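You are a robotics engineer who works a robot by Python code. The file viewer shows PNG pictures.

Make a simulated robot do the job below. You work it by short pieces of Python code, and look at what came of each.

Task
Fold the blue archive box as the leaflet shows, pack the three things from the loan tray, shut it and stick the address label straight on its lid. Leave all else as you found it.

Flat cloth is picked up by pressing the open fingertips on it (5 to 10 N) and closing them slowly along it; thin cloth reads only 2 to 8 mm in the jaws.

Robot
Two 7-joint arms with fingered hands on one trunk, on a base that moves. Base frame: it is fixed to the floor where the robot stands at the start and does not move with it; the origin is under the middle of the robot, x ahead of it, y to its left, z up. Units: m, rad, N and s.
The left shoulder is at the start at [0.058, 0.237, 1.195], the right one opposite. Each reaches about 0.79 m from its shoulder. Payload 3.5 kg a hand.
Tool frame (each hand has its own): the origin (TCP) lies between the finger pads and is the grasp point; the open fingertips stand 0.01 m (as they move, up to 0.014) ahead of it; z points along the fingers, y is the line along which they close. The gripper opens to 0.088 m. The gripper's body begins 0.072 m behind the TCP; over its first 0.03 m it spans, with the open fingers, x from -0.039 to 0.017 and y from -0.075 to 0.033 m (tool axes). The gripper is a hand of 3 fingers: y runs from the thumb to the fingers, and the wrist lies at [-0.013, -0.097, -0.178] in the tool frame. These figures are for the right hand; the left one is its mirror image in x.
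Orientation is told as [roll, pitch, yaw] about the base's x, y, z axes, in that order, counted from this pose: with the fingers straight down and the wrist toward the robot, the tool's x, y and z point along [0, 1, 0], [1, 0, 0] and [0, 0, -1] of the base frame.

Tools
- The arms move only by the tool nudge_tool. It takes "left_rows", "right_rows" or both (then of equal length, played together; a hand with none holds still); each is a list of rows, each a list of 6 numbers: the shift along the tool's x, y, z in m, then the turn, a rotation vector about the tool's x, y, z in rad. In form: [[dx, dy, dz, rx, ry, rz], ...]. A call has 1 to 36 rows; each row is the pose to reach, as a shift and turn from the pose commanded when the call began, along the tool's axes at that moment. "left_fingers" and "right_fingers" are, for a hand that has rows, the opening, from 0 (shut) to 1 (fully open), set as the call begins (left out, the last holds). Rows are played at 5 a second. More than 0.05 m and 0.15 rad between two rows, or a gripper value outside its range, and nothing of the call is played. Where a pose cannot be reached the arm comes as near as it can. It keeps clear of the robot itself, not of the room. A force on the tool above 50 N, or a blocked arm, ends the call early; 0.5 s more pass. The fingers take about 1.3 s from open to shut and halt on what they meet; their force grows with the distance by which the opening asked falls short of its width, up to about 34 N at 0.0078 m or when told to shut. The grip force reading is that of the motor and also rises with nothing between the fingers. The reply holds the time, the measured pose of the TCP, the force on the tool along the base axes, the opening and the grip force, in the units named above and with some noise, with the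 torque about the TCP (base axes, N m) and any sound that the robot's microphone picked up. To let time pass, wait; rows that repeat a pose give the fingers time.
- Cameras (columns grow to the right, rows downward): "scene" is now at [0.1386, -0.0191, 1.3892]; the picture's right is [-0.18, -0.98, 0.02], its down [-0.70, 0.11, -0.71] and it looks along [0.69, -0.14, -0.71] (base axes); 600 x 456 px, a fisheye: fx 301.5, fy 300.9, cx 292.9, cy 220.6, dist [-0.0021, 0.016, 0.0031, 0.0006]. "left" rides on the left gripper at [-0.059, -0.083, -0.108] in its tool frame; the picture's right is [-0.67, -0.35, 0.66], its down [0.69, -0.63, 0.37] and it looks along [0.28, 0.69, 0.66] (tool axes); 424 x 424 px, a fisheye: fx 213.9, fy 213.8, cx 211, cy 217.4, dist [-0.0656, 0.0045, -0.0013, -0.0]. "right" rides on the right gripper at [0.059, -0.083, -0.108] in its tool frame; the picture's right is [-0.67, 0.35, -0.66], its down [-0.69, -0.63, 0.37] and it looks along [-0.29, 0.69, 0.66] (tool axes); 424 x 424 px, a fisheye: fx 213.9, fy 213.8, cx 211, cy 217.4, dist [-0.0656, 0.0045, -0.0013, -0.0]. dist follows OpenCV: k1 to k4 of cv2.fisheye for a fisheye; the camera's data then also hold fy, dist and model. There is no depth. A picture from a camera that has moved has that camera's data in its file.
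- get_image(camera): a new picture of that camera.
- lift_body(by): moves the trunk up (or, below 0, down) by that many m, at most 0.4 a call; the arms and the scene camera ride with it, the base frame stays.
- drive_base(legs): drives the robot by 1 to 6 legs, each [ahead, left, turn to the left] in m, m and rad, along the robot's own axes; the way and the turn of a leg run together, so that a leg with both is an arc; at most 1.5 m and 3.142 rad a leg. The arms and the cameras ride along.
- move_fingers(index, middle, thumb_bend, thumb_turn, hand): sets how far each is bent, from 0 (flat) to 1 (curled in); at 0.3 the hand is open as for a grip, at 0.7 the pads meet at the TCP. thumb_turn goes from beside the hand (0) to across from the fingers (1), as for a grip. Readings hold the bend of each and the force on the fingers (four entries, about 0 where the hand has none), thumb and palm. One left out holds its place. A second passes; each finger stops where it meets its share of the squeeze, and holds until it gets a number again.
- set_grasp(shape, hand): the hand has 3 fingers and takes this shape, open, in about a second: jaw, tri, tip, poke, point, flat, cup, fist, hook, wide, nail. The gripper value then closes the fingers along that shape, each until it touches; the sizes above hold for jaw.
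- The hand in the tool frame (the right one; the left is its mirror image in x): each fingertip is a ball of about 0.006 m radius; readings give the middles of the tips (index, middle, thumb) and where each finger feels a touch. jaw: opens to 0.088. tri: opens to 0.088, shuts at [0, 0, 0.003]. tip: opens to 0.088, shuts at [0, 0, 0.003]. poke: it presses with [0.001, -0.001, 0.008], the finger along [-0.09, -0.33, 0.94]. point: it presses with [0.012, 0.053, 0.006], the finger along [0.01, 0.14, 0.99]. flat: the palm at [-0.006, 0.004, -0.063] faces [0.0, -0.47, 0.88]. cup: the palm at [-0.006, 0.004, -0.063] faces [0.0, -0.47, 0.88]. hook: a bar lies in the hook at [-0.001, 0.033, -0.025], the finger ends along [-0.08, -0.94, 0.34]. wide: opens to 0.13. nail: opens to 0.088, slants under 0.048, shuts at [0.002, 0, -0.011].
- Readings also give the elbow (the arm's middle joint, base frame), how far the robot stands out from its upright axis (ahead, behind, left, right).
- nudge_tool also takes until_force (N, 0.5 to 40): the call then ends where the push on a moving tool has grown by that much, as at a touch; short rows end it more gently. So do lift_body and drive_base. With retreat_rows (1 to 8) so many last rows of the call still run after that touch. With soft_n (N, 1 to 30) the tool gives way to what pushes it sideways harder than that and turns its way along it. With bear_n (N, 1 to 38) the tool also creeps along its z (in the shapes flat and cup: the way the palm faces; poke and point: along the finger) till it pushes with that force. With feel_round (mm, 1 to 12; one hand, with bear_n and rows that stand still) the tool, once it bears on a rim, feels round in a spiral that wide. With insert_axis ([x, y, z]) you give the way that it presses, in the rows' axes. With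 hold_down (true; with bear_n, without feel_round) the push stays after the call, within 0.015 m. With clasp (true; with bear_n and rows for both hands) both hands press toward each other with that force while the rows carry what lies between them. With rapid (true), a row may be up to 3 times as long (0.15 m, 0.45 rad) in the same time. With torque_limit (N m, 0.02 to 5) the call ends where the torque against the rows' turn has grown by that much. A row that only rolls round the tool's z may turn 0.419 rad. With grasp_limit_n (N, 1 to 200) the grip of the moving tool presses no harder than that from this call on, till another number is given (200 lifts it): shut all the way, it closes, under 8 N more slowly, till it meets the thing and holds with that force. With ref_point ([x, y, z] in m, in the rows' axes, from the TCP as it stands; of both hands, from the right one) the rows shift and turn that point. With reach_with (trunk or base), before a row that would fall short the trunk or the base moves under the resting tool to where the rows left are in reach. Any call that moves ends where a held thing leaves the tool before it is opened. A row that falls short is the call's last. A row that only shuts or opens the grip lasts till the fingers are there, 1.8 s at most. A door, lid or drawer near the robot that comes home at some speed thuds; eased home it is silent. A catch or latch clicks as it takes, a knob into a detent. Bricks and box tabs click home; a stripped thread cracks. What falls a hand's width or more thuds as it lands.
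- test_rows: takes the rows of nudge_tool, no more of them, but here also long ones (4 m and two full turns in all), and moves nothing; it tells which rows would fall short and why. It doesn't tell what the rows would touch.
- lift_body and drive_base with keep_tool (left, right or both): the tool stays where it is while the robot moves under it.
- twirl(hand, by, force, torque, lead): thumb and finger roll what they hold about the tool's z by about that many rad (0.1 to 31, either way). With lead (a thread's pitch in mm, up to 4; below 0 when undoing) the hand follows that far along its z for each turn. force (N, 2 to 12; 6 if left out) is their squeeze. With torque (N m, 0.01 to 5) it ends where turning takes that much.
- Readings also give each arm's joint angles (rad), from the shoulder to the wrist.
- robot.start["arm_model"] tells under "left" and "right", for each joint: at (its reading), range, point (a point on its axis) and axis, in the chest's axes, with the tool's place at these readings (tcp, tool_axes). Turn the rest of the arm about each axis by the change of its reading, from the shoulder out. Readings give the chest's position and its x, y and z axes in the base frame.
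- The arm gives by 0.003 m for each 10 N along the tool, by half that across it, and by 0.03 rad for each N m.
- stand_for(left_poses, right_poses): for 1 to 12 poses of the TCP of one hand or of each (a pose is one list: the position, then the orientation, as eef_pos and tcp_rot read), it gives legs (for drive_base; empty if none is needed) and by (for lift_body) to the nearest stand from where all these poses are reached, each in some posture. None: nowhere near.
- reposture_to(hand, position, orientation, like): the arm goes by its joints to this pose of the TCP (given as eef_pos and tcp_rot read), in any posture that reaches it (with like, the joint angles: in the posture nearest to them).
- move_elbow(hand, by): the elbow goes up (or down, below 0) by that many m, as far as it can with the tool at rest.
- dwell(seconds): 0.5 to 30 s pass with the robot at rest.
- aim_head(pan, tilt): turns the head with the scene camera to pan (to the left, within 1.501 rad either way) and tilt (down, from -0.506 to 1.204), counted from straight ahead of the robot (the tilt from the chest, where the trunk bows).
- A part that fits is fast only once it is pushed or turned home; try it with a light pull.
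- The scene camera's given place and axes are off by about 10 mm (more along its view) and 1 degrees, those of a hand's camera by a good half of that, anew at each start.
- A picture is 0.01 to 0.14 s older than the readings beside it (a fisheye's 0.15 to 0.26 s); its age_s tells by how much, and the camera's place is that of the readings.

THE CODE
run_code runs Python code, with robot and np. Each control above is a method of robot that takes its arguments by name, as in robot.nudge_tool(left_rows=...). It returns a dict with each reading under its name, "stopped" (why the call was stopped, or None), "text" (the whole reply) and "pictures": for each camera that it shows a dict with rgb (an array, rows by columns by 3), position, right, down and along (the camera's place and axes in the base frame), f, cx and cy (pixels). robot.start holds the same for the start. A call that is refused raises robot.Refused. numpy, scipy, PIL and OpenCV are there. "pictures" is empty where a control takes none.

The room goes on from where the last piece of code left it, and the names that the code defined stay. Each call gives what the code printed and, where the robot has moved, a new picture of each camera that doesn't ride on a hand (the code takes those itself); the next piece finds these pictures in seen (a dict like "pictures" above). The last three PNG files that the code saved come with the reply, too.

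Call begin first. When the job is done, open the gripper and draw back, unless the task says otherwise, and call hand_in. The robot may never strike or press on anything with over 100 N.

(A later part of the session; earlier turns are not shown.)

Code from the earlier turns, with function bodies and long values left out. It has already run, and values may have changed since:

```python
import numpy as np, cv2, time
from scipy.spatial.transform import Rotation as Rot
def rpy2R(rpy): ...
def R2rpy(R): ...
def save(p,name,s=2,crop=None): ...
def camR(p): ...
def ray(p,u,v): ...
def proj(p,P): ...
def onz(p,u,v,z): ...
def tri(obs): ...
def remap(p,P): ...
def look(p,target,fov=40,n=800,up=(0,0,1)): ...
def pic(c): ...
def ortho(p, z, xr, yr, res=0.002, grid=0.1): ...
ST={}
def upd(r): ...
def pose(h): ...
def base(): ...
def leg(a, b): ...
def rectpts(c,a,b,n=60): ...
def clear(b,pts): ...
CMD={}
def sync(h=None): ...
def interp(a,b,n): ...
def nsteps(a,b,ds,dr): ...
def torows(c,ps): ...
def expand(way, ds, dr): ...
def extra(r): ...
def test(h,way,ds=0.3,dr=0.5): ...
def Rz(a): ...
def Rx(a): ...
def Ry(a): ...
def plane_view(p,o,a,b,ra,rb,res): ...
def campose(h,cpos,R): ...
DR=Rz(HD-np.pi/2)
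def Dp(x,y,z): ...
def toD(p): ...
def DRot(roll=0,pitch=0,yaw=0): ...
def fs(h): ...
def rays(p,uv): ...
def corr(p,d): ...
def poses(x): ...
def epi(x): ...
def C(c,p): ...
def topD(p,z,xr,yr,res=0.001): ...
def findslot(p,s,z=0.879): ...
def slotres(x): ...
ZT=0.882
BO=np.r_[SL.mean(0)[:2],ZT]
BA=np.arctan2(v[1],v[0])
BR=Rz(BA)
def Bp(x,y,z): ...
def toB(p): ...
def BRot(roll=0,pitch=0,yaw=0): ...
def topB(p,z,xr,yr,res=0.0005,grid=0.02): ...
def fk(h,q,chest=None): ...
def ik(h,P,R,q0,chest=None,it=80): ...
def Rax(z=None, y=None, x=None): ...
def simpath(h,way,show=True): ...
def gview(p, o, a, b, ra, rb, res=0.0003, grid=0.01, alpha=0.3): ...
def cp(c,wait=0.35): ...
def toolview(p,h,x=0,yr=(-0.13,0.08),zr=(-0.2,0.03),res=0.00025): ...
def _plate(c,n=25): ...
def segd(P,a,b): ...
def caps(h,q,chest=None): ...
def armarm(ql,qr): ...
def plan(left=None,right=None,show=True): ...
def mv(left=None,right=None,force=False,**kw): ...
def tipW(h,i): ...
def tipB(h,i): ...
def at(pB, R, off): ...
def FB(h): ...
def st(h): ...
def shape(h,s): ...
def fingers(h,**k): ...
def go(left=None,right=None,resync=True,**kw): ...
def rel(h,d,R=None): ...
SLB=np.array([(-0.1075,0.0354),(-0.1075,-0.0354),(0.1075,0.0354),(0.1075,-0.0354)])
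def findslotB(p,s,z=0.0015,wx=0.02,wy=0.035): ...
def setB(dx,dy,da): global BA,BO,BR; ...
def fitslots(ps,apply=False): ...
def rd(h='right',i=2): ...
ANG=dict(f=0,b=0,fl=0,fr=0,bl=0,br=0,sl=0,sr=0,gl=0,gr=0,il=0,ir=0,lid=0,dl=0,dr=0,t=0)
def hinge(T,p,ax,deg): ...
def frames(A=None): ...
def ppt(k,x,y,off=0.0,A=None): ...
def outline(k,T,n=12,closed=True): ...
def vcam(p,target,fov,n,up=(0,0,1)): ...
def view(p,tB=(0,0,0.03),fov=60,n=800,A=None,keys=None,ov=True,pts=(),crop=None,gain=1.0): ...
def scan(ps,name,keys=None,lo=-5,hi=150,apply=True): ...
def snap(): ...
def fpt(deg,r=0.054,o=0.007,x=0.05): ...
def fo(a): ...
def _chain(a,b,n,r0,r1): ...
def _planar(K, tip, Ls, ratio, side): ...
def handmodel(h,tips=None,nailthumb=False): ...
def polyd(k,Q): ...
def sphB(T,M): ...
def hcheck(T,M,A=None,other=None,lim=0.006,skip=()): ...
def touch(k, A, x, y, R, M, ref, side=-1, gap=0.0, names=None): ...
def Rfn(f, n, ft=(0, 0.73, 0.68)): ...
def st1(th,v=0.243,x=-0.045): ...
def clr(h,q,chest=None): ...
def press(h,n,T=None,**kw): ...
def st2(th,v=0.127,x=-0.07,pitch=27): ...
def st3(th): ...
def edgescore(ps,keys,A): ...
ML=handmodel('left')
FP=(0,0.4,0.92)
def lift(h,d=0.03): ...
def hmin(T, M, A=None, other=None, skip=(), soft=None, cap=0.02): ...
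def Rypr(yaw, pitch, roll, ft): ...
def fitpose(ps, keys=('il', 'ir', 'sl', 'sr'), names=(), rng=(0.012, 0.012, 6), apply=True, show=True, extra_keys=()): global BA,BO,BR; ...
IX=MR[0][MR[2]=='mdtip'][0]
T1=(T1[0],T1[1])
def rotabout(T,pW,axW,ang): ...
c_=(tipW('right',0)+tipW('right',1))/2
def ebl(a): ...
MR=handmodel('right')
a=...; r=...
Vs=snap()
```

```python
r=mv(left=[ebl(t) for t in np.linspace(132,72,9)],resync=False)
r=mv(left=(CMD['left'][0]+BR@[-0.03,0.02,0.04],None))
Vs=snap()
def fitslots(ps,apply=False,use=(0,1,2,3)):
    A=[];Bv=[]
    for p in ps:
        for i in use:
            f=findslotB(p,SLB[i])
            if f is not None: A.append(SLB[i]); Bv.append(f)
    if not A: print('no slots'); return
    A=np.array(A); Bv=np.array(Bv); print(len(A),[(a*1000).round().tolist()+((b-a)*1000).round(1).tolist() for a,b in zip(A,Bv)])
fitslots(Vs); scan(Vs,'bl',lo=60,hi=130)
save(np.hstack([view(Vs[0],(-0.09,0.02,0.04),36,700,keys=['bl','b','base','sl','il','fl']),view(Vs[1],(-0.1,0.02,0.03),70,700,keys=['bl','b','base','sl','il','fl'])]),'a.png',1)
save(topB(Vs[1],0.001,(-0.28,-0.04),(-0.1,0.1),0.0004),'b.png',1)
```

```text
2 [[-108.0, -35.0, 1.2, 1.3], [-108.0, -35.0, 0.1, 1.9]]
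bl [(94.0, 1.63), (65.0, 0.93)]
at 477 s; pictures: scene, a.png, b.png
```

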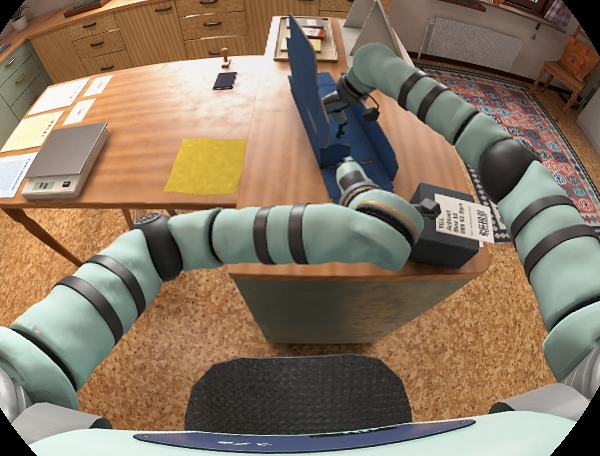

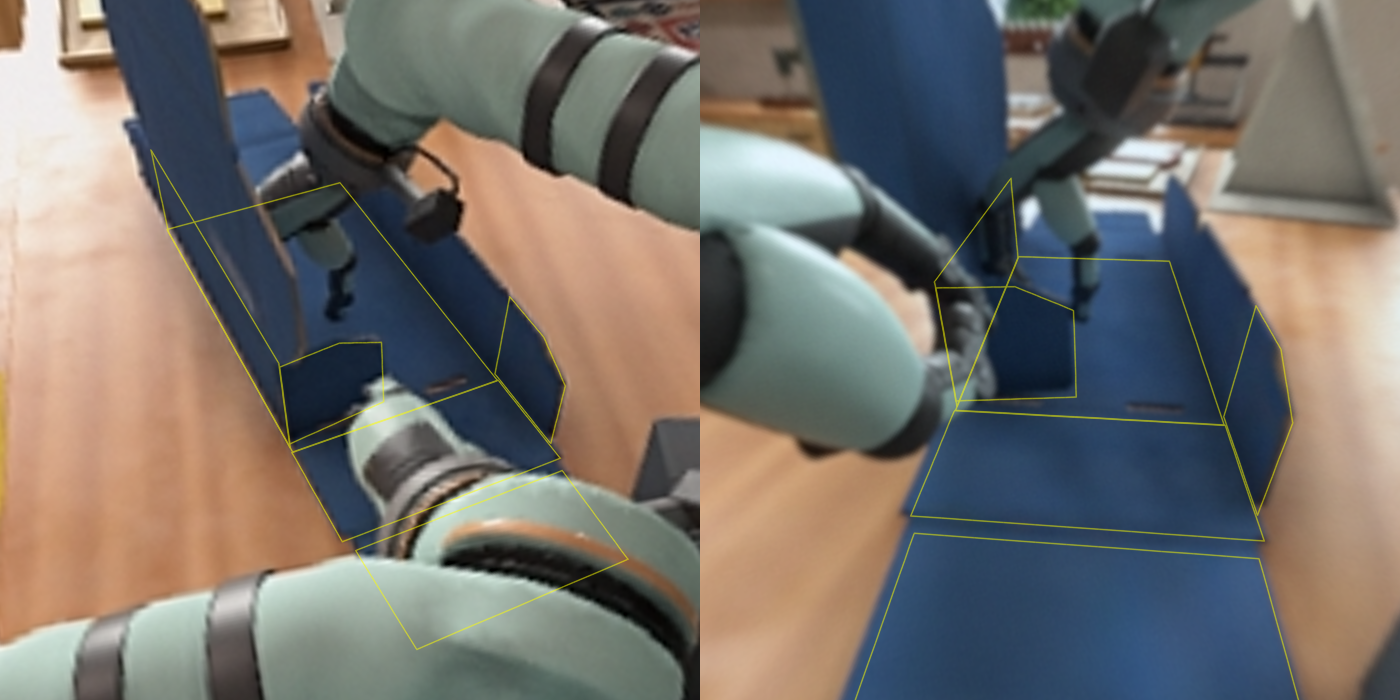

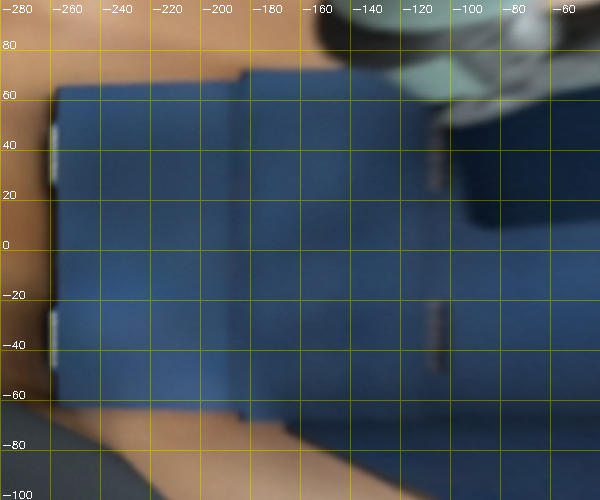

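```python
setB(0.0006,0.0015,0)
src=r'''
def search(h,fn,grid,A,M,other=None,skip=(),soft=None,top=6,q0=None):
    import itertools
    res=[]
    for g in itertools.product(*grid):
        T_=fn(*g); d,n=hmin(T_,M,A,other,skip,soft); res.append((d,n,g,T_))
    res.sort(key=lambda x:-x[0]); out=[]
    for d,n,g,T_ in res[:150]:
        q,e=ik(h,T_[0],T_[1],ST[h+'_joint angles'] if q0 is None else q0)
        if e>0.002: continue
        c=clr(h,q)
        if c['leaflet']<0.02 or c['table']<0.005: continue
        out.append((round(d*1000,1),None if n is None else str(n),g,q[4:].round(1).tolist()))
        if len(out)>=top: break
    return out
'''
open('h18.py','w').write(src); exec(src)
for a in (0,45,90,138):
    print(a,search('left',lambda y,p,r:touch('fl',{'fl':a},-0.162,-0.098,Rypr(y,p,r,FP),ML,'ixtip'),(range(-40,50,12),(40,50,60,70),(-70,-45,-20)),{'fl':a},ML,(pose('right'),MR),[('ixtip','fl')],{('ix','fl'):0.008}))
```

```text
0 [(np.float64(3.1), 'ix-fl', (-40, 70, -20), [1.2, -1.7, 1.9]), (np.float64(2.0), 'ix-fl', (-40, 50, -20), [0.8, -1.5, 2.2]), (np.float64(1.8), 'thenar-holder', (-28, 70, -20), [1.2, -1.8, 2.1]), (np.float64(1.6), 'ix-fl', (-40, 50, -45), [0.8, -1.7, 2.6]), (np.float64(1.4), 'ix-fl', (-28, 50, -20), [0.8, -1.7, 2.4]), (np.float64(0.9), 'ix-fl', (-28, 60, -20), [1.0, -1.8, 2.2])]
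45 [(np.float64(6.2), 'ix-fl', (-16, 50, -20), [0.9, -2.0, 2.6]), (np.float64(5.6), 'ix-fl', (-4, 60, -20), [1.0, -2.2, 2.6]), (np.float64(5.2), 'ix-fl', (-28, 50, -20), [0.8, -1.8, 2.4]), (np.float64(5.0), 'ix-fl', (-16, 60, -20), [1.0, -2.0, 2.5]), (np.float64(4.9), 'ix-fl', (-16, 50, -45), [0.8, -2.1, 2.9]), (np.float64(4.2), 'ix-fl', (-28, 40, -45), [0.6, -1.9, 2.9])]
90 [(np.float64(10.6), 'ix-fl', (-16, 40, -45), [0.6, -2.0, 3.0]), (np.float64(10.3), 'ix-fl', (-16, 50, -70), [0.4, -2.0, 3.0]), (np.float64(10.2), 'ix-fl', (-28, 40, -70), [0.4, -1.9, 3.0]), (np.float64(9.8), 'ix-fl', (-28, 40, -20), [0.6, -1.7, 2.5]), (np.float64(9.8), 'ix-fl', (-28, 40, -45), [0.6, -1.8, 2.8]), (np.float64(9.6), 'ix-fl', (-4, 50, -20), [0.9, -2.1, 2.7])]
138 [(np.float64(11.6), 'ix-fl', (-16, 50, -45), [0.8, -1.8, 2.7]), (np.float64(11.4), 'cam-holder', (-16, 40, -45), [0.6, -1.8, 2.9]), (np.float64(11.0), 'wrist-holder', (-16, 40, -70), [0.2, -1.7, 3.0]), (np.float64(10.6), 'thtip-fl', (-16, 50, -70), [0.5, -1.8, 3.0]), (np.float64(10.6), 'thtip-fl', (-4, 50, -45), [0.8, -1.8, 2.9]), (np.float64(10.4), 'ix-fl', (-4, 50, -20), [0.9, -1.9, 2.5])]
at 477 s; pictures: none, as the robot has not moved
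```

```python
r=mv(left=(CMD['left'][0]+BR@[-0.03,0.12,0.03],Rypr(-25,45,-10,FP)))
sync('right'); c_=(tipW('right',0)+tipW('right',1))/2
r=go(right=[rotabout(CMD['right'],c_,-BR[:,0],-a) for a in np.linspace(0.03,0.21,7)],resync=False,hold=2,bear_n=6); st('right')
r=lift('right',0.012)
r=mv(right=(Bp(-0.03,-0.005,0.025),BRot(0,0,-1.2)),rf=0.9,hold=3); MR=handmodel('right'); print(hcheck(pose('right'),MR,{'b':94}))
r=go(right=rel('right',(0,0,-0.025)),ds=0.002,until_force=3,quiet=True); r=go(right=(None,None),hold=5,bear_n=10); st('right')
P0=CMD['right']; c0=P0[0].copy(); way=[]
for s in np.linspace(0.1,1,10):
    T_=rotabout(P0,c0,[0,0,1],-0.12*s); way.append((T_[0]+DR@np.array([0.0,0.07,0])*s,T_[1]))
r=go(right=way,resync=False,hold=2,bear_n=10,hold_down=True); st('right')
BO=c0+Rz(-0.12)@(BO-c0)+DR@np.array([0,0.07,0]); BA-=0.12; BR=Rz(BA); ANG['b']=94
Vs=snap(); fitpose(Vs,('il','sl','f','fl','t','lid','dl','bl'),('b','f','bl'),rng=(0.012,0.012,6)); fitslots(Vs)
save(np.hstack([view(Vs[0],(-0.05,0.02,0.08),55,800),view(Vs[1],(-0.1,0.0,0.06),80,800)]),'a.png',1)
```

```text
right tcp [-0.0244  0.021   0.0108] tips [[-0.0192, 0.0405, 0.0067], [-0.007, 0.0329, 0.0073], [-0.0345, 0.0038, 0.0086]] F [ 0.3 -0.5  5.8] ff [1.4, 0.0, 0.1, 0.0] bend [0.57, 0.58, 0.58, 1.0]
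{}
right tcp [-0.0294 -0.0053  0.0098] tips [[0.0109, 0.0152, 0.008], [0.0166, 0.0031, 0.0073], [-0.0732, -0.0219, 0.0076]] F [-1.1 -1.3 10.9] ff [0.1, 9.4, 0.0, 0.0] bend [0.34, 0.35, 0.34, 0.98]
right tcp [-0.016   0.0621  0.0115] tips [[0.0264, 0.0776, 0.0094], [0.0307, 0.0649, 0.0088], [-0.0592, 0.0511, 0.0073]] F [-0.3 -3.1  9.9] ff [0.2, 9.4, 0.0, 0.0] bend [0.34, 0.34, 0.33, 0.97]
pose shift mm [ -9.1 -14.3] deg 4.73 {'b': np.float64(95.5), 'f': np.float64(90.5), 'bl': np.float64(94.7)} gain 1.15
no slots
at 490 s; pictures: scene, a.png
```

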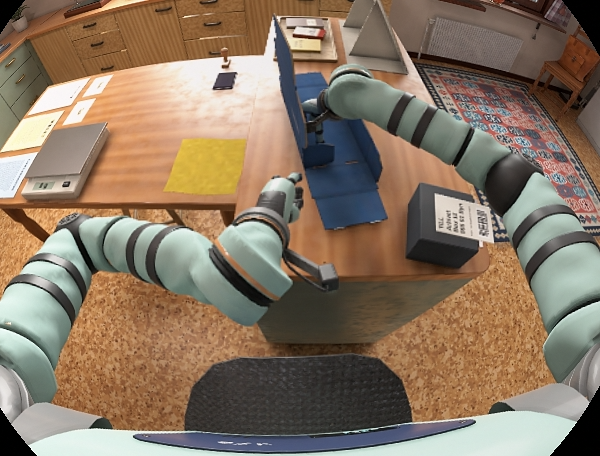

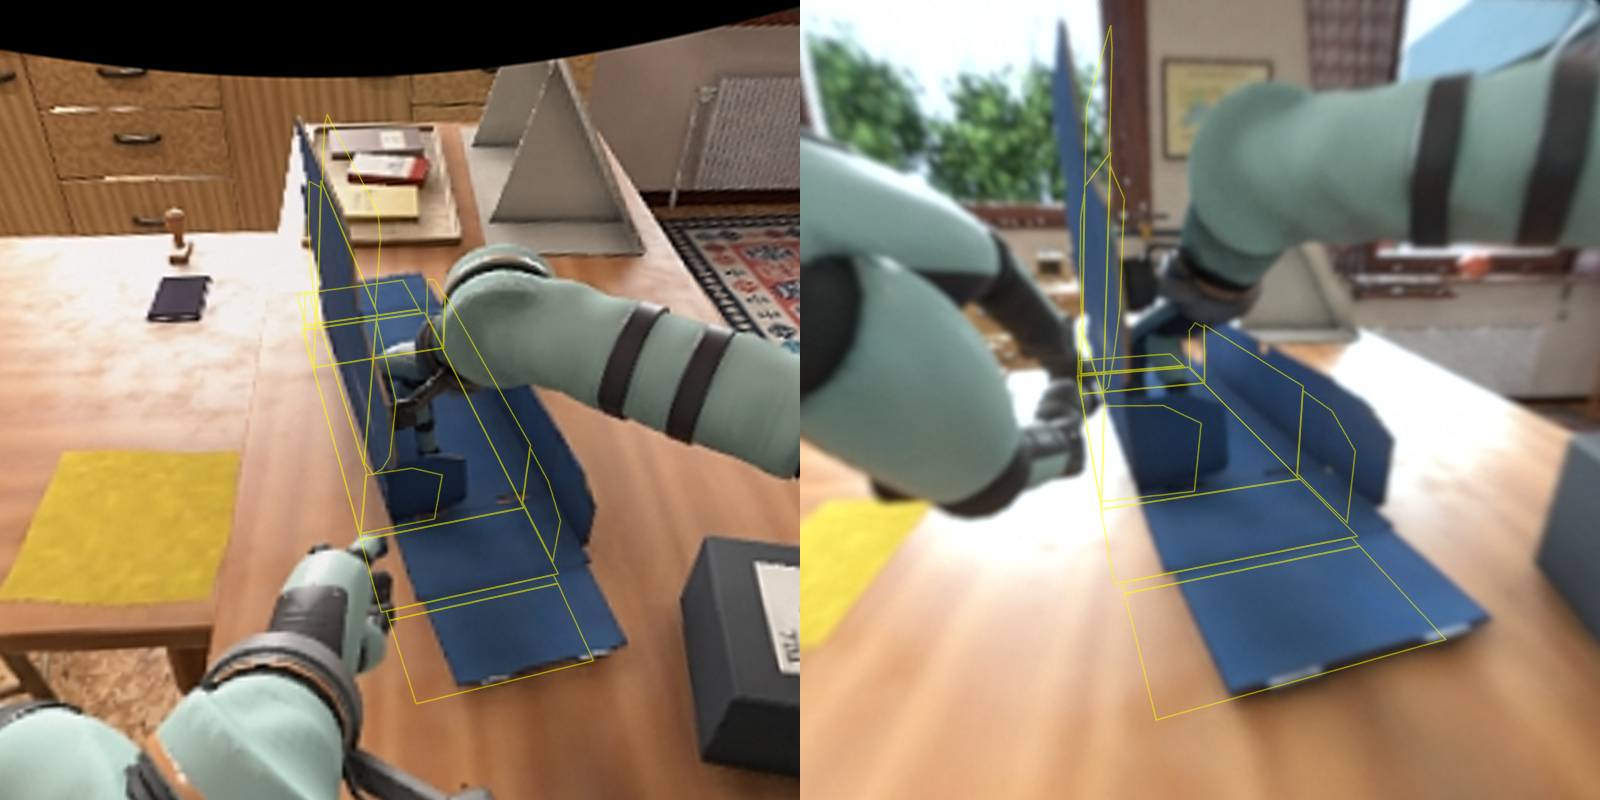

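```python
r=lift('right',0.012)
r=go(right=rel('right',(0,-0.03,0.0)),ds=0.01)
setB(0.008,-0.022,0.03); ANG.update(b=93,f=87,bl=94)
Vs=snap(); fitpose(Vs,('il','sl','f','fl','t','lid','dl','bl'),('b','f','bl'),rng=(0.012,0.012,6)); fitslots(Vs)
save(np.hstack([view(Vs[0],(-0.05,0.02,0.08),55,800),view(Vs[1],(-0.1,0.0,0.06),80,800)]),'a.png',1); print(toD(BO),np.degrees(BA-0.265)); st('right')
```

```text
pose shift mm [-7.4  2.1] deg 0.64 {'b': np.float64(93.4), 'f': np.float64(84.1), 'bl': np.float64(98.7)} gain 1.06
2 [[-108.0, -35.0, 1.5, -3.0], [-108.0, -35.0, -2.1, -2.9]]
[-0.0028  0.0298 -0.003 ] 11.6190175497842
right tcp [-0.0199  0.0002  0.0214] tips [[0.0225, 0.0156, 0.0192], [0.027, 0.0021, 0.0191], [-0.0641, -0.0113, 0.0193]] F [0.4 0.2 0.3] ff [0.0, 0.0, 0.1, 0.1] bend [0.34, 0.34, 0.33, 0.98]
at 492 s; pictures: scene, a.png
```

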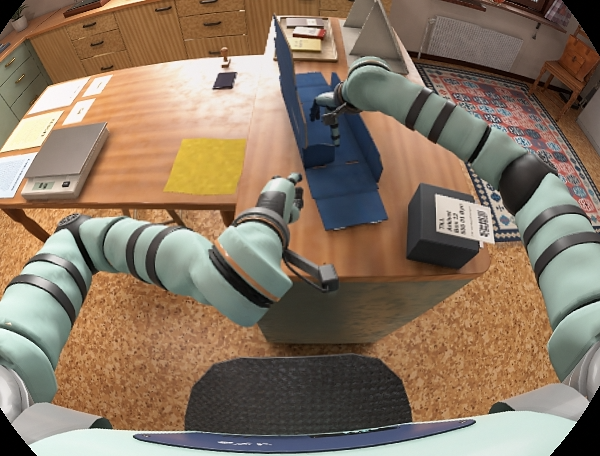

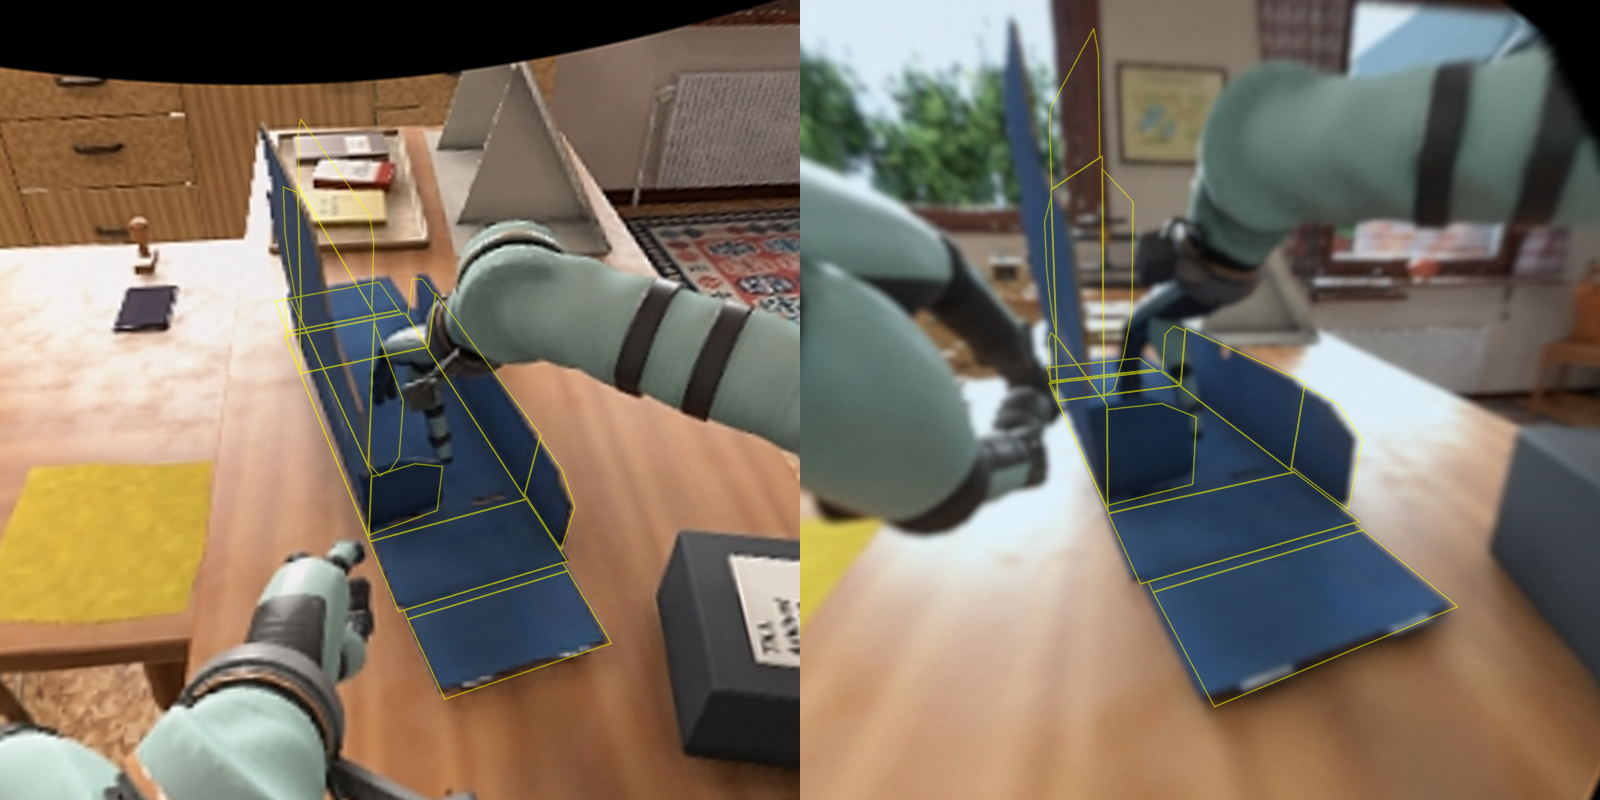

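```python
ANG.update(b=84,f=86,bl=95); setB(0.001,-0.002,0)
fitpose(Vs,('il','sl','f','fl','t','lid','dl','bl'),('b','f','bl'),rng=(0.002,0.002,1)); fitslots(Vs)
TH_=(Bp(-0.012,0.018,0.011),BRot(0,0,-0.7))
r=go(right=(None,None),rf=0.3,hold=3); MR=handmodel('right'); print(hcheck(TH_,MR,lim=0.012)); plan(right=TH_)
for a in (0,45,90,138):
    print(a,search('left',lambda y,p,r:touch('fl',{'fl':a},-0.162,-0.098,Rypr(y,p,r,FP),ML,'ixtip'),(range(-20,50,12),(40,50,60,70),(-30,-10,10,30,50)),{'fl':a},ML,(TH_,MR),[('ixtip','fl')],{('ix','fl'):0.008}))
```

```text
pose shift mm [-2.8  0. ] deg -0.66 {'b': np.float64(85.3), 'f': np.float64(85.5), 'bl': np.float64(95.5)} gain 1.07
2 [[-108.0, -35.0, 3.8, -2.2], [-108.0, -35.0, 0.1, -1.9]]
{'th-base': 7, 'mdtip-base': 1, 'ixtip-base': 0, 'md-base': 5, 'ix-base': 6, 'thtip-base': 1, 'th-table': 9, 'mdtip-table': 3, 'ixtip-table': 2, 'md-table': 7, 'ix-table': 8, 'thtip-table': 3}
right {'ik': 0.0, 'leaflet': 0.323, 'holder': 0.064, 'table': 0.06} q [ 1.28  0.48 -0.9   0.89  1.8  -1.18 -0.26] elbow [-0.34 -0.15  0.2 ]
arm-arm 0.137
0 [(np.float64(9.9), 'ix-fl', (28, 60, 50), [1.2, -2.2, 1.9]), (np.float64(9.8), 'ix-fl', (16, 60, 50), [1.2, -2.1, 1.7]), (np.float64(9.3), 'thtip-fl', (4, 60, 50), [1.2, -1.9, 1.5]), (np.float64(9.3), 'ix-fl', (28, 70, 50), [1.3, -2.2, 1.8]), (np.float64(9.3), 'ix-fl', (-8, 50, 50), [1.0, -1.7, 1.5]), (np.float64(9.1), 'ix-fl', (-8, 40, 50), [0.9, -1.8, 1.6])]
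45 [(np.float64(11.6), 'ix-fl', (4, 40, 50), [1.0, -2.1, 1.8]), (np.float64(11.4), 'ix-fl', (-8, 40, 50), [0.9, -1.8, 1.6]), (np.float64(11.1), 'ix-fl', (-20, 40, 50), [0.7, -1.5, 1.5]), (np.float64(10.8), 'ix-fl', (4, 50, 50), [1.1, -2.0, 1.7]), (np.float64(10.7), 'ix-fl', (-8, 50, 50), [1.0, -1.7, 1.5]), (np.float64(10.6), 'ix-fl', (-20, 50, 50), [0.9, -1.4, 1.3])]
90 [(np.float64(11.9), 'ix-fl', (-20, 40, 50), [0.7, -1.4, 1.4]), (np.float64(11.6), 'ix-fl', (-8, 40, 50), [0.8, -1.7, 1.6]), (np.float64(11.1), 'ix-fl', (-20, 40, 30), [0.6, -1.5, 1.7]), (np.float64(11.1), 'ix-fl', (4, 40, 50), [1.0, -2.0, 1.7]), (np.float64(11.0), 'ix-fl', (-8, 40, 30), [0.8, -1.9, 1.9]), (np.float64(10.7), 'ix-fl', (4, 40, 30), [0.9, -2.1, 2.1])]
138 [(np.float64(12.0), 'ix-fl', (-20, 40, -30), [0.5, -1.8, 2.6]), (np.float64(10.6), 'thtip-fl', (4, 50, -30), [0.8, -2.1, 2.8]), (np.float64(9.6), 'thtip-fl', (16, 50, -10), [0.9, -2.1, 2.6]), (np.float64(6.8), 'palm-other', (-8, 50, -30), [0.8, -2.0, 2.6]), (np.float64(5.9), 'md-bl', (-8, 40, 10), [0.7, -1.8, 2.1]), (np.float64(5.8), 'palm-other', (-8, 50, -10), [0.8, -1.9, 2.3])]
at 494 s; pictures: scene
```

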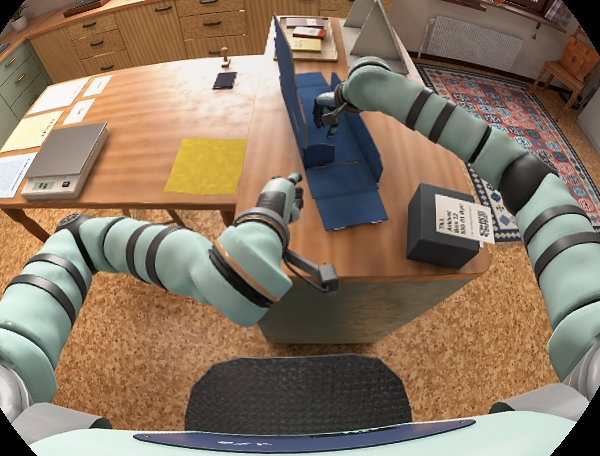

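```python
setB(0.002,-0.001,0)
press('right',14,TH_); MR=handmodel('right')
def efl(a):
    y,p,r=[np.interp(a,[0,45,90,138],v) for v in ([14,5,-6,-12],[58,50,44,43],[40,32,8,-22])]
    return touch('fl',{'fl':a},-0.162,-0.095,Rypr(y,p,r,FP),ML,'ixtip')
for a in (-15,0,25,45,70,90,105,120,140): print(a,hcheck(efl(a),ML,{'fl':max(a,0)},(pose('right'),MR),lim=0.01))
T0=efl(-15); way=[(CMD['left'][0]+BR@[-0.03,-0.02,0.05],None),(T0[0]+BR@[-0.02,0,0.07],T0[1]),T0]
for T_ in expand({'left':way},0.03,0.15)['left']:
    c_=hcheck(T_,ML,None,(pose('right'),MR),lim=0.01)
    if c_: print('way',c_)
plan(left=way+[efl(a) for a in (45,90,138)])
```

```text
right tcp [-0.0151  0.0194  0.0108] tips [[-0.0071, 0.0371, 0.0075], [0.0039, 0.0277, 0.008], [-0.0281, 0.004, 0.0086]] F [-0.4 -1.7 13.8] ff [1.7, 0.7, 0.0, 0.0] bend [0.58, 0.58, 0.58, 1.0]
-15 {'md-fl': 8}
0 {'ixtip-fl': 0, 'ix-fl': 1}
25 {'ixtip-fl': 0, 'ix-fl': 2, 'cam-holder': 4}
45 {'ixtip-fl': 0, 'ix-fl': 2, 'cam-holder': 4}
70 {'ixtip-fl': 0, 'ix-fl': 2}
90 {'ixtip-fl': 0, 'ix-fl': 2}
105 {'ixtip-fl': 0, 'ix-fl': 2}
120 {'ixtip-fl': 0, 'ix-fl': 3}
140 {'ixtip-fl': 0, 'ix-fl': 3}
way {'md-fl': 8}
left {'ik': 0.0, 'leaflet': 0.446, 'holder': 0.005, 'table': 0.049} q [ 1.13 -0.01 -1.12  1.3   0.45 -1.85  2.36] elbow [-0.31  0.3   0.12]
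arm-arm -0.023
at 500 s; pictures: scene
```

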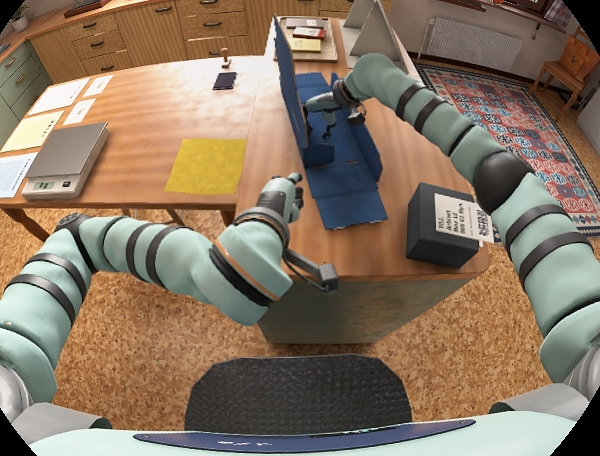

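```python
r=lift('right',0.1)
r=mv(right=(Bp(-0.12,-0.16,0.13),BRot(0,0,-0.7)))
shape('right','point'); r=mv(left=(Bp(-0.23,0.06,0.09),BRot(0,0,-2.2))); shape('left','jaw'); r=go(left=(None,None),lf=0.6,hold=3)
ML=handmodel('left'); MR=handmodel('right')
TH_=(Bp(-0.225,0.028,0.011),BRot(0,0,-2.4)); print(hcheck(TH_,ML,lim=0.012,skip=('table','il'))); plan(left=TH_)
for a in (0,45,90,138):
    print(a,search('right',lambda y,p,r:touch('fl',{'fl':a},-0.162,-0.095,Rypr(y,p,r,FP),MR,'ixtip'),(range(0,85,12),(35,45,55,65),(-30,0,30,60)),{'fl':a},MR,(TH_,ML),[('ixtip','fl')],{('ix','fl'):0.008}))
```

```text
{'mdtip-sl': 9, 'md-sl': 10, 'mdtip-gl': 3, 'ixtip-gl': 10, 'md-gl': 7, 'ix-gl': 12}
left {'ik': 0.0, 'leaflet': 0.52, 'holder': 0.1, 'table': 0.06} q [ 1.14  0.34 -1.1   1.81  1.07 -1.62  1.39] elbow [-0.26  0.39  0.15]
arm-arm 0.173
0 [(np.float64(11.5), 'flange-holder', (84, 35, 60), [2.6, -1.3, -0.2]), (np.float64(10.6), 'ix-fl', (84, 35, -30), [2.8, -2.1, -1.5]), (np.float64(10.5), 'ix-fl', (84, 35, 0), [2.7, -1.9, -1.1]), (np.float64(10.5), 'thenar-holder', (84, 45, 60), [2.4, -1.2, -0.0]), (np.float64(10.1), 'ix-fl', (72, 35, -30), [2.6, -1.8, -1.4]), (np.float64(10.0), 'thenar-holder', (84, 55, 60), [2.2, -1.2, 0.1])]
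45 [(np.float64(11.2), 'ix-fl', (72, 35, -30), [2.5, -1.7, -1.4]), (np.float64(10.1), 'ix-fl', (72, 45, -30), [2.4, -1.6, -1.3]), (np.float64(9.8), 'ix-fl', (84, 35, 0), [2.7, -1.8, -1.0]), (np.float64(9.3), 'ix-fl', (36, 65, 60), [1.3, -1.4, 1.9]), (np.float64(8.8), 'ix-fl', (84, 45, 0), [2.5, -1.7, -0.9]), (np.float64(8.6), 'palm-holder', (36, 55, 60), [1.0, -1.2, 1.8])]
90 [(np.float64(9.1), 'ix-fl', (12, 55, -30), [1.1, -1.1, 0.4]), (np.float64(8.8), 'ix-fl', (0, 55, -30), [0.9, -1.3, 0.9]), (np.float64(8.7), 'flange-holder', (0, 45, -30), [0.6, -1.2, 0.8]), (np.float64(8.5), 'ix-fl', (12, 55, 0), [0.9, -1.2, 1.2]), (np.float64(8.4), 'ix-fl', (24, 55, 0), [1.1, -1.0, 0.7]), (np.float64(8.2), 'ix-fl', (36, 55, 0), [1.4, -0.9, 0.3])]
138 [(np.float64(7.1), 'md-fl', (0, 65, 0), [1.1, -1.5, 1.4]), (np.float64(5.4), 'ix-fl', (0, 65, 30), [1.1, -1.7, 2.1]), (np.float64(5.1), 'ix-fl', (12, 55, 60), [0.9, -1.7, 2.4]), (np.float64(5.0), 'cam-other', (12, 55, 30), [0.9, -1.4, 1.7]), (np.float64(4.9), 'ix-fl', (12, 65, 30), [1.1, -1.5, 1.8]), (np.float64(4.2), 'ix-fl', (24, 45, 60), [0.7, -1.2, 1.9])]
at 510 s; pictures: scene
```

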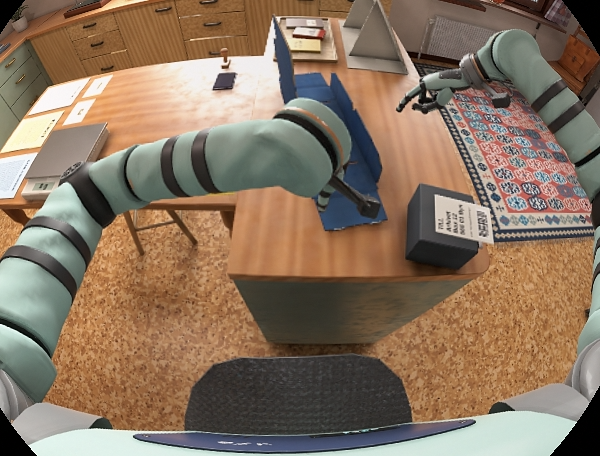

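```python
TH_=(Bp(-0.23,0.032,0.011),BRot(0,0,-2.5))
press('left',20,TH_); ML=handmodel('left')
def efl(a):
    y,p,r=[np.interp(a,[0,45,90,138],v) for v in ([60,48,22,3],[58,60,60,63],[15,12,5,5])]
    return touch('fl',{'fl':a},-0.162,-0.095,Rypr(y,p,r,FP),MR,'ixtip')
for a in (-15,0,25,45,70,90,105,120,140): print(a,hcheck(efl(a),MR,{'fl':max(a,0)},(pose('left'),ML),lim=0.01))
T0=efl(-15); way=[(T0[0]+BR@[0,-0.01,0.07],T0[1]),T0]
for T_ in expand({'right':way},0.03,0.15)['right']:
    c_=hcheck(T_,MR,None,(pose('left'),ML),lim=0.01)
    if c_: print('way',c_)
plan(right=way+[efl(a) for a in (45,90,138)])
```

```text
left tcp [-0.2293  0.0341  0.0111] tips [[-0.215, 0.0051, 0.0081], [-0.2029, 0.0133, 0.0098], [-0.2503, 0.0614, 0.009]] F [ 0.5  2.1 19.1] ff [6.0, 10.5, 0.0, 0.1] bend [0.47, 0.46, 0.49, 0.99]
-15 {}
0 {'ixtip-fl': 0, 'ix-fl': 0}
25 {'ixtip-fl': 0, 'ix-fl': 0, 'thenar-holder': -3}
45 {'ixtip-fl': 0, 'ix-fl': -1, 'thenar-holder': 5}
70 {'ixtip-fl': 0, 'ix-fl': -1}
90 {'ixtip-fl': 0, 'ix-fl': -1}
105 {'ixtip-fl': 0, 'ix-fl': -1}
120 {'ixtip-fl': 0, 'ix-fl': -1}
140 {'ixtip-fl': 0, 'md-fl': 6, 'ix-fl': -1}
right {'ik': 0.0, 'leaflet': 0.371, 'holder': 0.017, 'table': 0.067} q [ 0.92  0.85 -0.83  1.89  1.07 -1.5   1.39] elbow [-0.44 -0.26  0.16]
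arm-arm 0.009
at 515 s; pictures: scene
```

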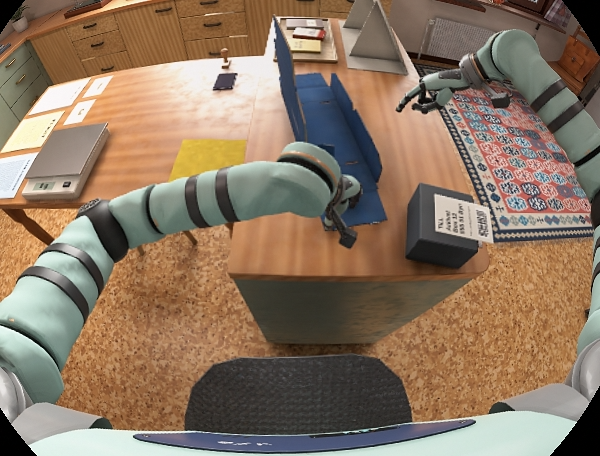

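```python
def efl(a):
    y,p,r=[np.interp(a,[0,30,60,95,138],v) for v in ([82,76,50,20,3],[52,54,58,58,62],[15,12,10,5,5])]
    return touch('fl',{'fl':a},-0.162,-0.097,Rypr(y,p,r,FP),MR,'ixtip')
bad=False
for a in (-15,0,15,30,45,60,75,90,120,140):
    c_=hcheck(efl(a),MR,{'fl':max(a,0)},(pose('left'),ML),lim=0.008,skip=(('ixtip','fl'),)); print(a,c_); bad|=any(v<2 for k,v in c_.items() if k!='ix-fl')
if not bad:
    T0=efl(-15); r=mv(right=[(T0[0]+BR@[0,-0.01,0.07],T0[1]),T0])
    for a0,a in ((-8,15),(19,35),(40,70),(75,105),(110,140)):
        r=mv(right=[efl(t) for t in np.linspace(a0,a,7)],resync=False,hold=1); F=FB('right')
        print(a,F.round(1),ST['right_finger forces'],tipB('right',0),FB('left').round(1))
        if r['stopped'] or np.linalg.norm(F)>5: break
    Vs=snap(); save(np.hstack([view(Vs[1],(-0.1,-0.02,0.04),70,700,A={'fl':a},keys=['fl','f','bl','base','sl']),view(Vs[2],(-0.1,-0.02,0.04),70,700,A={'fl':a},keys=['fl','f','bl','base','sl'])]),'a.png',1)
```

```text
-15 {}
0 {'ix-fl': 1}
15 {'ix-fl': 0}
30 {'ix-fl': 0}
45 {'ix-fl': 0}
60 {'ix-fl': -1}
75 {'ix-fl': 0}
90 {'ix-fl': 0}
120 {'ix-fl': 0}
140 {'md-fl': 7, 'ix-fl': -1}
15 [-0.7 -0.5 -0.4] [0.3, 0.0, 0.1, 0.0, 0.0, 0.0] [-0.1614 -0.0657  0.0296] [-0.5 -0.1 18.7]
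35 [-0.8 -1.7 -0.7] [1.9, 0.0, 0.0, 0.1, 0.0, 0.0] [-0.1575 -0.048   0.0297] [-0.5  0.7 20. ]
70 [-1.2 -0.6  0.3] [1.5, 0.0, 0.0, 0.0, 0.0, 0.0] [-0.1346 -0.0233  0.0331] [ 1.5  1.5 19.5]
105 [-1.2 -0.9  0.9] [0.9, 0.0, 0.0, 0.0, 0.1, 0.1] [-0.1048 -0.0165  0.0292] [ 0.8  1.6 19.2]
140 [-4.8  3.2  1. ] [5.5, 0.1, 0.1, 0.1, 0.0, 0.0] [-0.0791 -0.0304  0.0325] [ 0.6  0.3 18.2]
at 528 s; pictures: scene, a.png
```

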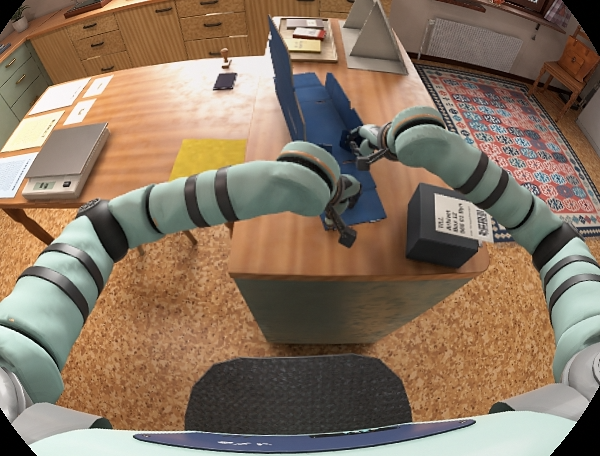

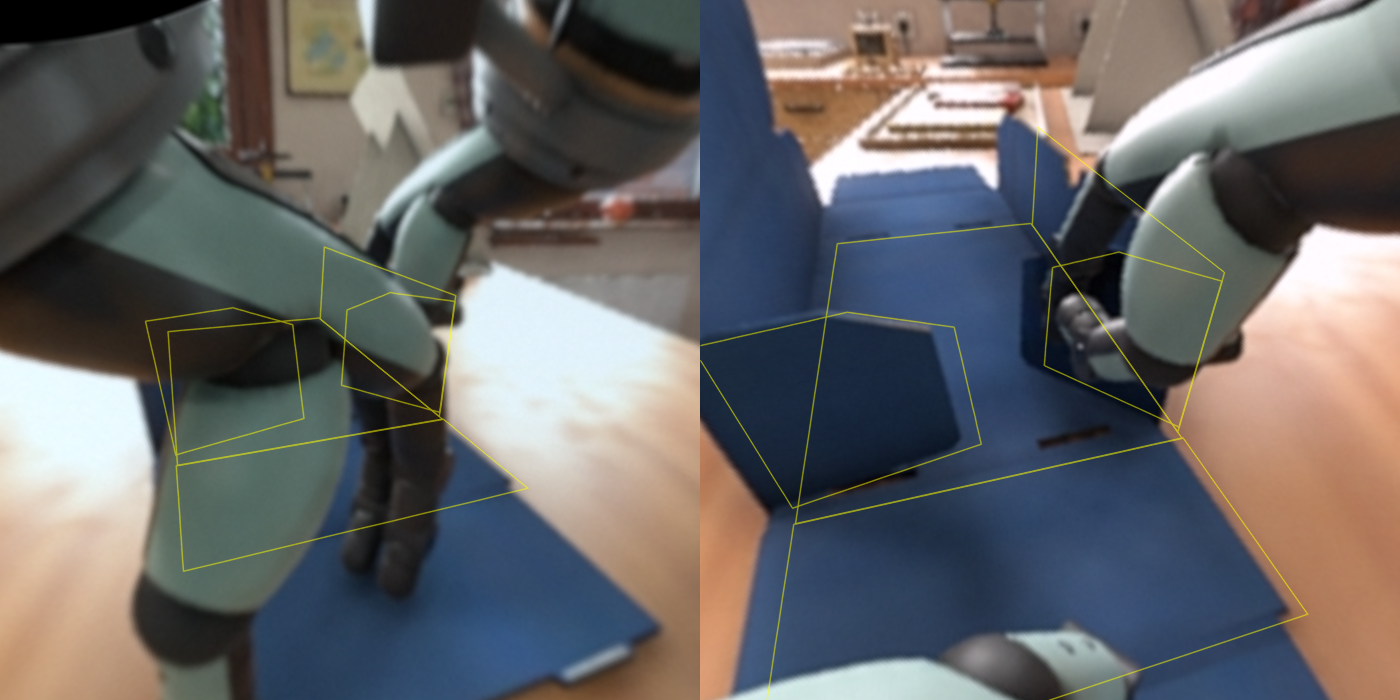

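```python
upd(robot.dwell(seconds=0.5)); st('right'); st('left')
r=mv(right=[efl(t) for t in np.linspace(134,72,9)],resync=False)
r=mv(right=(CMD['right'][0]+BR@[-0.01,-0.02,0.06],None))
ANG['fl']=92
Vs=snap(); fitpose(Vs,('il','sl','f','fl','t','lid','dl','bl','ir','sr'),('b','f','bl','fl'),rng=(0.007,0.007,3)); fitslots(Vs)
save(np.hstack([view(Vs[0],(-0.05,0.02,0.08),55,750),view(Vs[2],(-0.1,0.0,0.04),75,750)]),'a.png',1)
```

```text
right tcp [-0.1289 -0.0406  0.0288] tips [[-0.0793, -0.0301, 0.0329], [-0.1394, -0.0505, 0.0752], [-0.1047, -0.0266, 0.0536]] F [-4.9  3.2  0.9] ff [5.8, 0.0, 0.0, 0.0] bend [0.3, 1.0, 0.99, 0.87]
left tcp [-0.2297  0.0338  0.0105] tips [[-0.2152, 0.0088, 0.0081], [-0.2027, 0.015, 0.0072], [-0.2473, 0.0563, 0.0079]] F [ 1.8 -0.1 18.5] ff [6.3, 3.5, 0.1, 0.0] bend [0.49, 0.48, 0.5, 1.0]
pose shift mm [1.8 9.2] deg 1.0 {'b': np.float64(85.7), 'f': np.float64(88.5), 'bl': np.float64(92.6), 'fl': np.float64(99.1)} gain 1.22
1 [[-108.0, 35.0, 2.0, 1.4]]
at 532 s; pictures: scene, a.png
```

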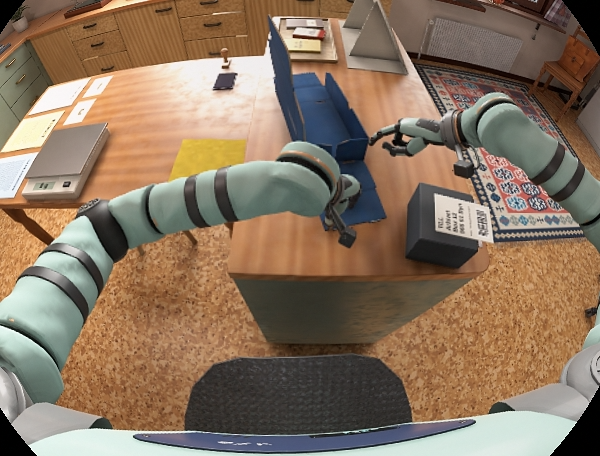

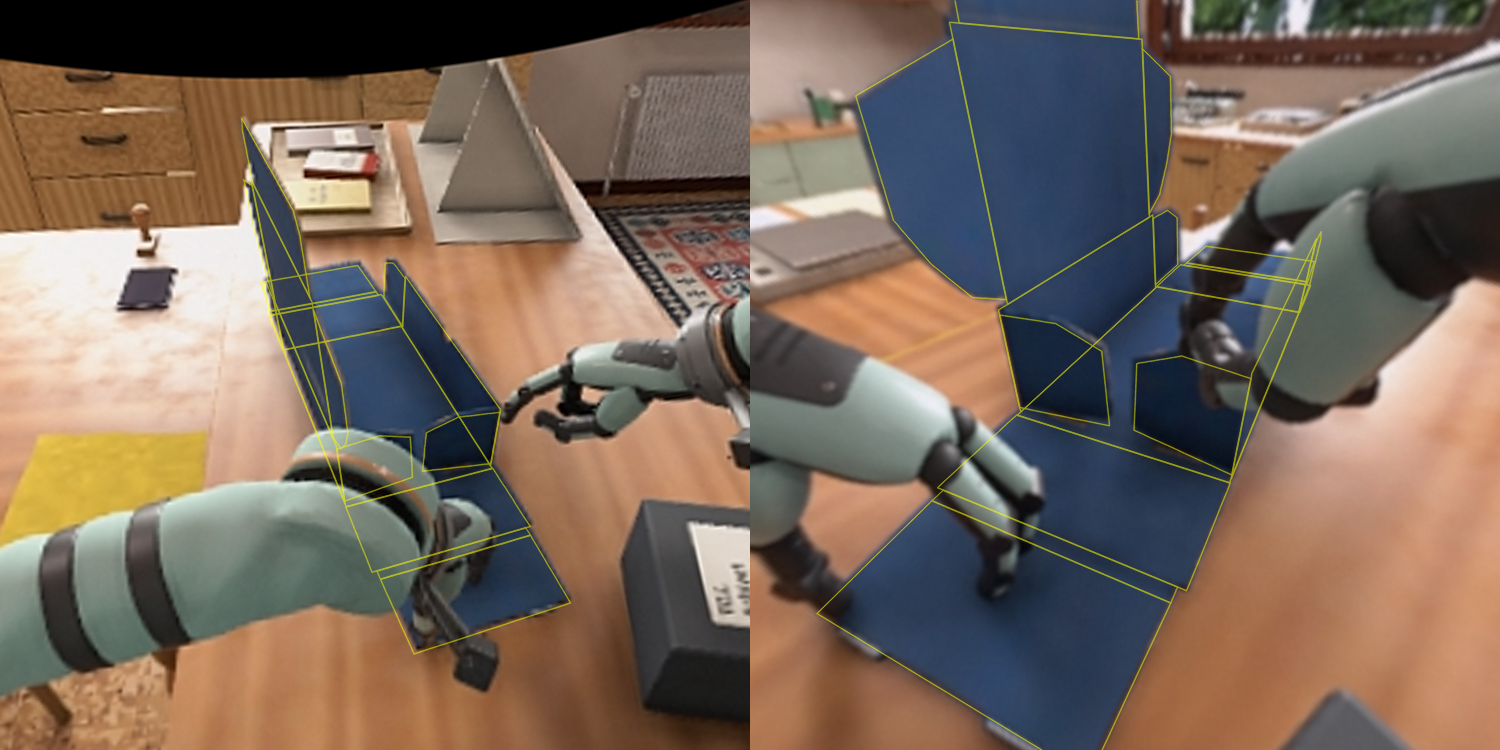

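```python
r=lift('left',0.07); shape('left','point'); ML=handmodel('left'); MR=handmodel('right')
r=mv(right=(CMD['right'][0]+BR@[0.03,-0.06,0.03],None))
IXL=ML[0][ML[2]=='ixtip'][0]
Rd=Rypr(-20,58,0,FP); T_=at((-0.15,0.0,0.007),Rd,IXL); print(hcheck(T_,ML,lim=0.012))
r=mv(left=[(T_[0]+[0,0,0.05],Rd),(T_[0]+[0,0,0.008],Rd)])
r=go(left=rel('left',(0,0,-0.02)),ds=0.002,until_force=2.5,quiet=True); r=go(left=rel('left',(0,0,-0.001)),resync=False,hold=2); st('left')
P0=CMD['left']; t0=tipW('left',0); d=DR@np.array([-0.122,0.025,0])
r=go(left=[(P0[0]+d*s,P0[1]) for s in np.linspace(0.05,1,20)],resync=False,hold=2); st('left')
BO=BO+d; BO=tipW('left',0)+Rz(-0.12)@(BO-tipW('left',0)); BO[2]=ZT; BA-=0.12; BR=Rz(BA)
r=lift('left',0.05)
Vs=snap(); fitpose(Vs,('il','sl','f','fl','t','lid','dl','bl','ir','sr','fr'),('b','f'),rng=(0.015,0.02,8)); fitslots(Vs)
save(np.hstack([view(Vs[0],(-0.05,0.02,0.06),65,750),view(Vs[2],(-0.08,0.0,0.04),85,750)]),'a.png',1); print(toD(BO),np.degrees(BA-0.265))
```

```text
{'ixtip-sl': 0, 'ix-sl': 7, 'ixtip-table': 2, 'ix-table': 9}
left tcp [-0.1959  0.0306 -0.0036] tips [[-0.1507, 0.0027, 0.0055], [-0.2052, 0.0419, 0.0438], [-0.1803, 0.0093, 0.023]] F [ 0.1 -1.4  2.6] ff [2.6, 0.0, 0.0, 0.1] bend [0.29, 1.0, 0.98, 0.87]
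left tcp [-0.3086  0.0815 -0.0034] tips [[-0.2633, 0.0541, 0.005], [-0.318, 0.0929, 0.044], [-0.293, 0.0603, 0.0233]] F [ 1.4 -0.6  2.1] ff [3.0, 0.1, 0.0, 0.1] bend [0.28, 1.0, 0.98, 0.87]
pose shift mm [ 32.7 -10.8] deg 0.36 {'b': np.float64(88.8), 'f': np.float64(89.6)} gain 1.82
no slots
[-0.0882  0.0356 -0.003 ] 5.442173956577793
at 548 s; pictures: scene, a.png
```

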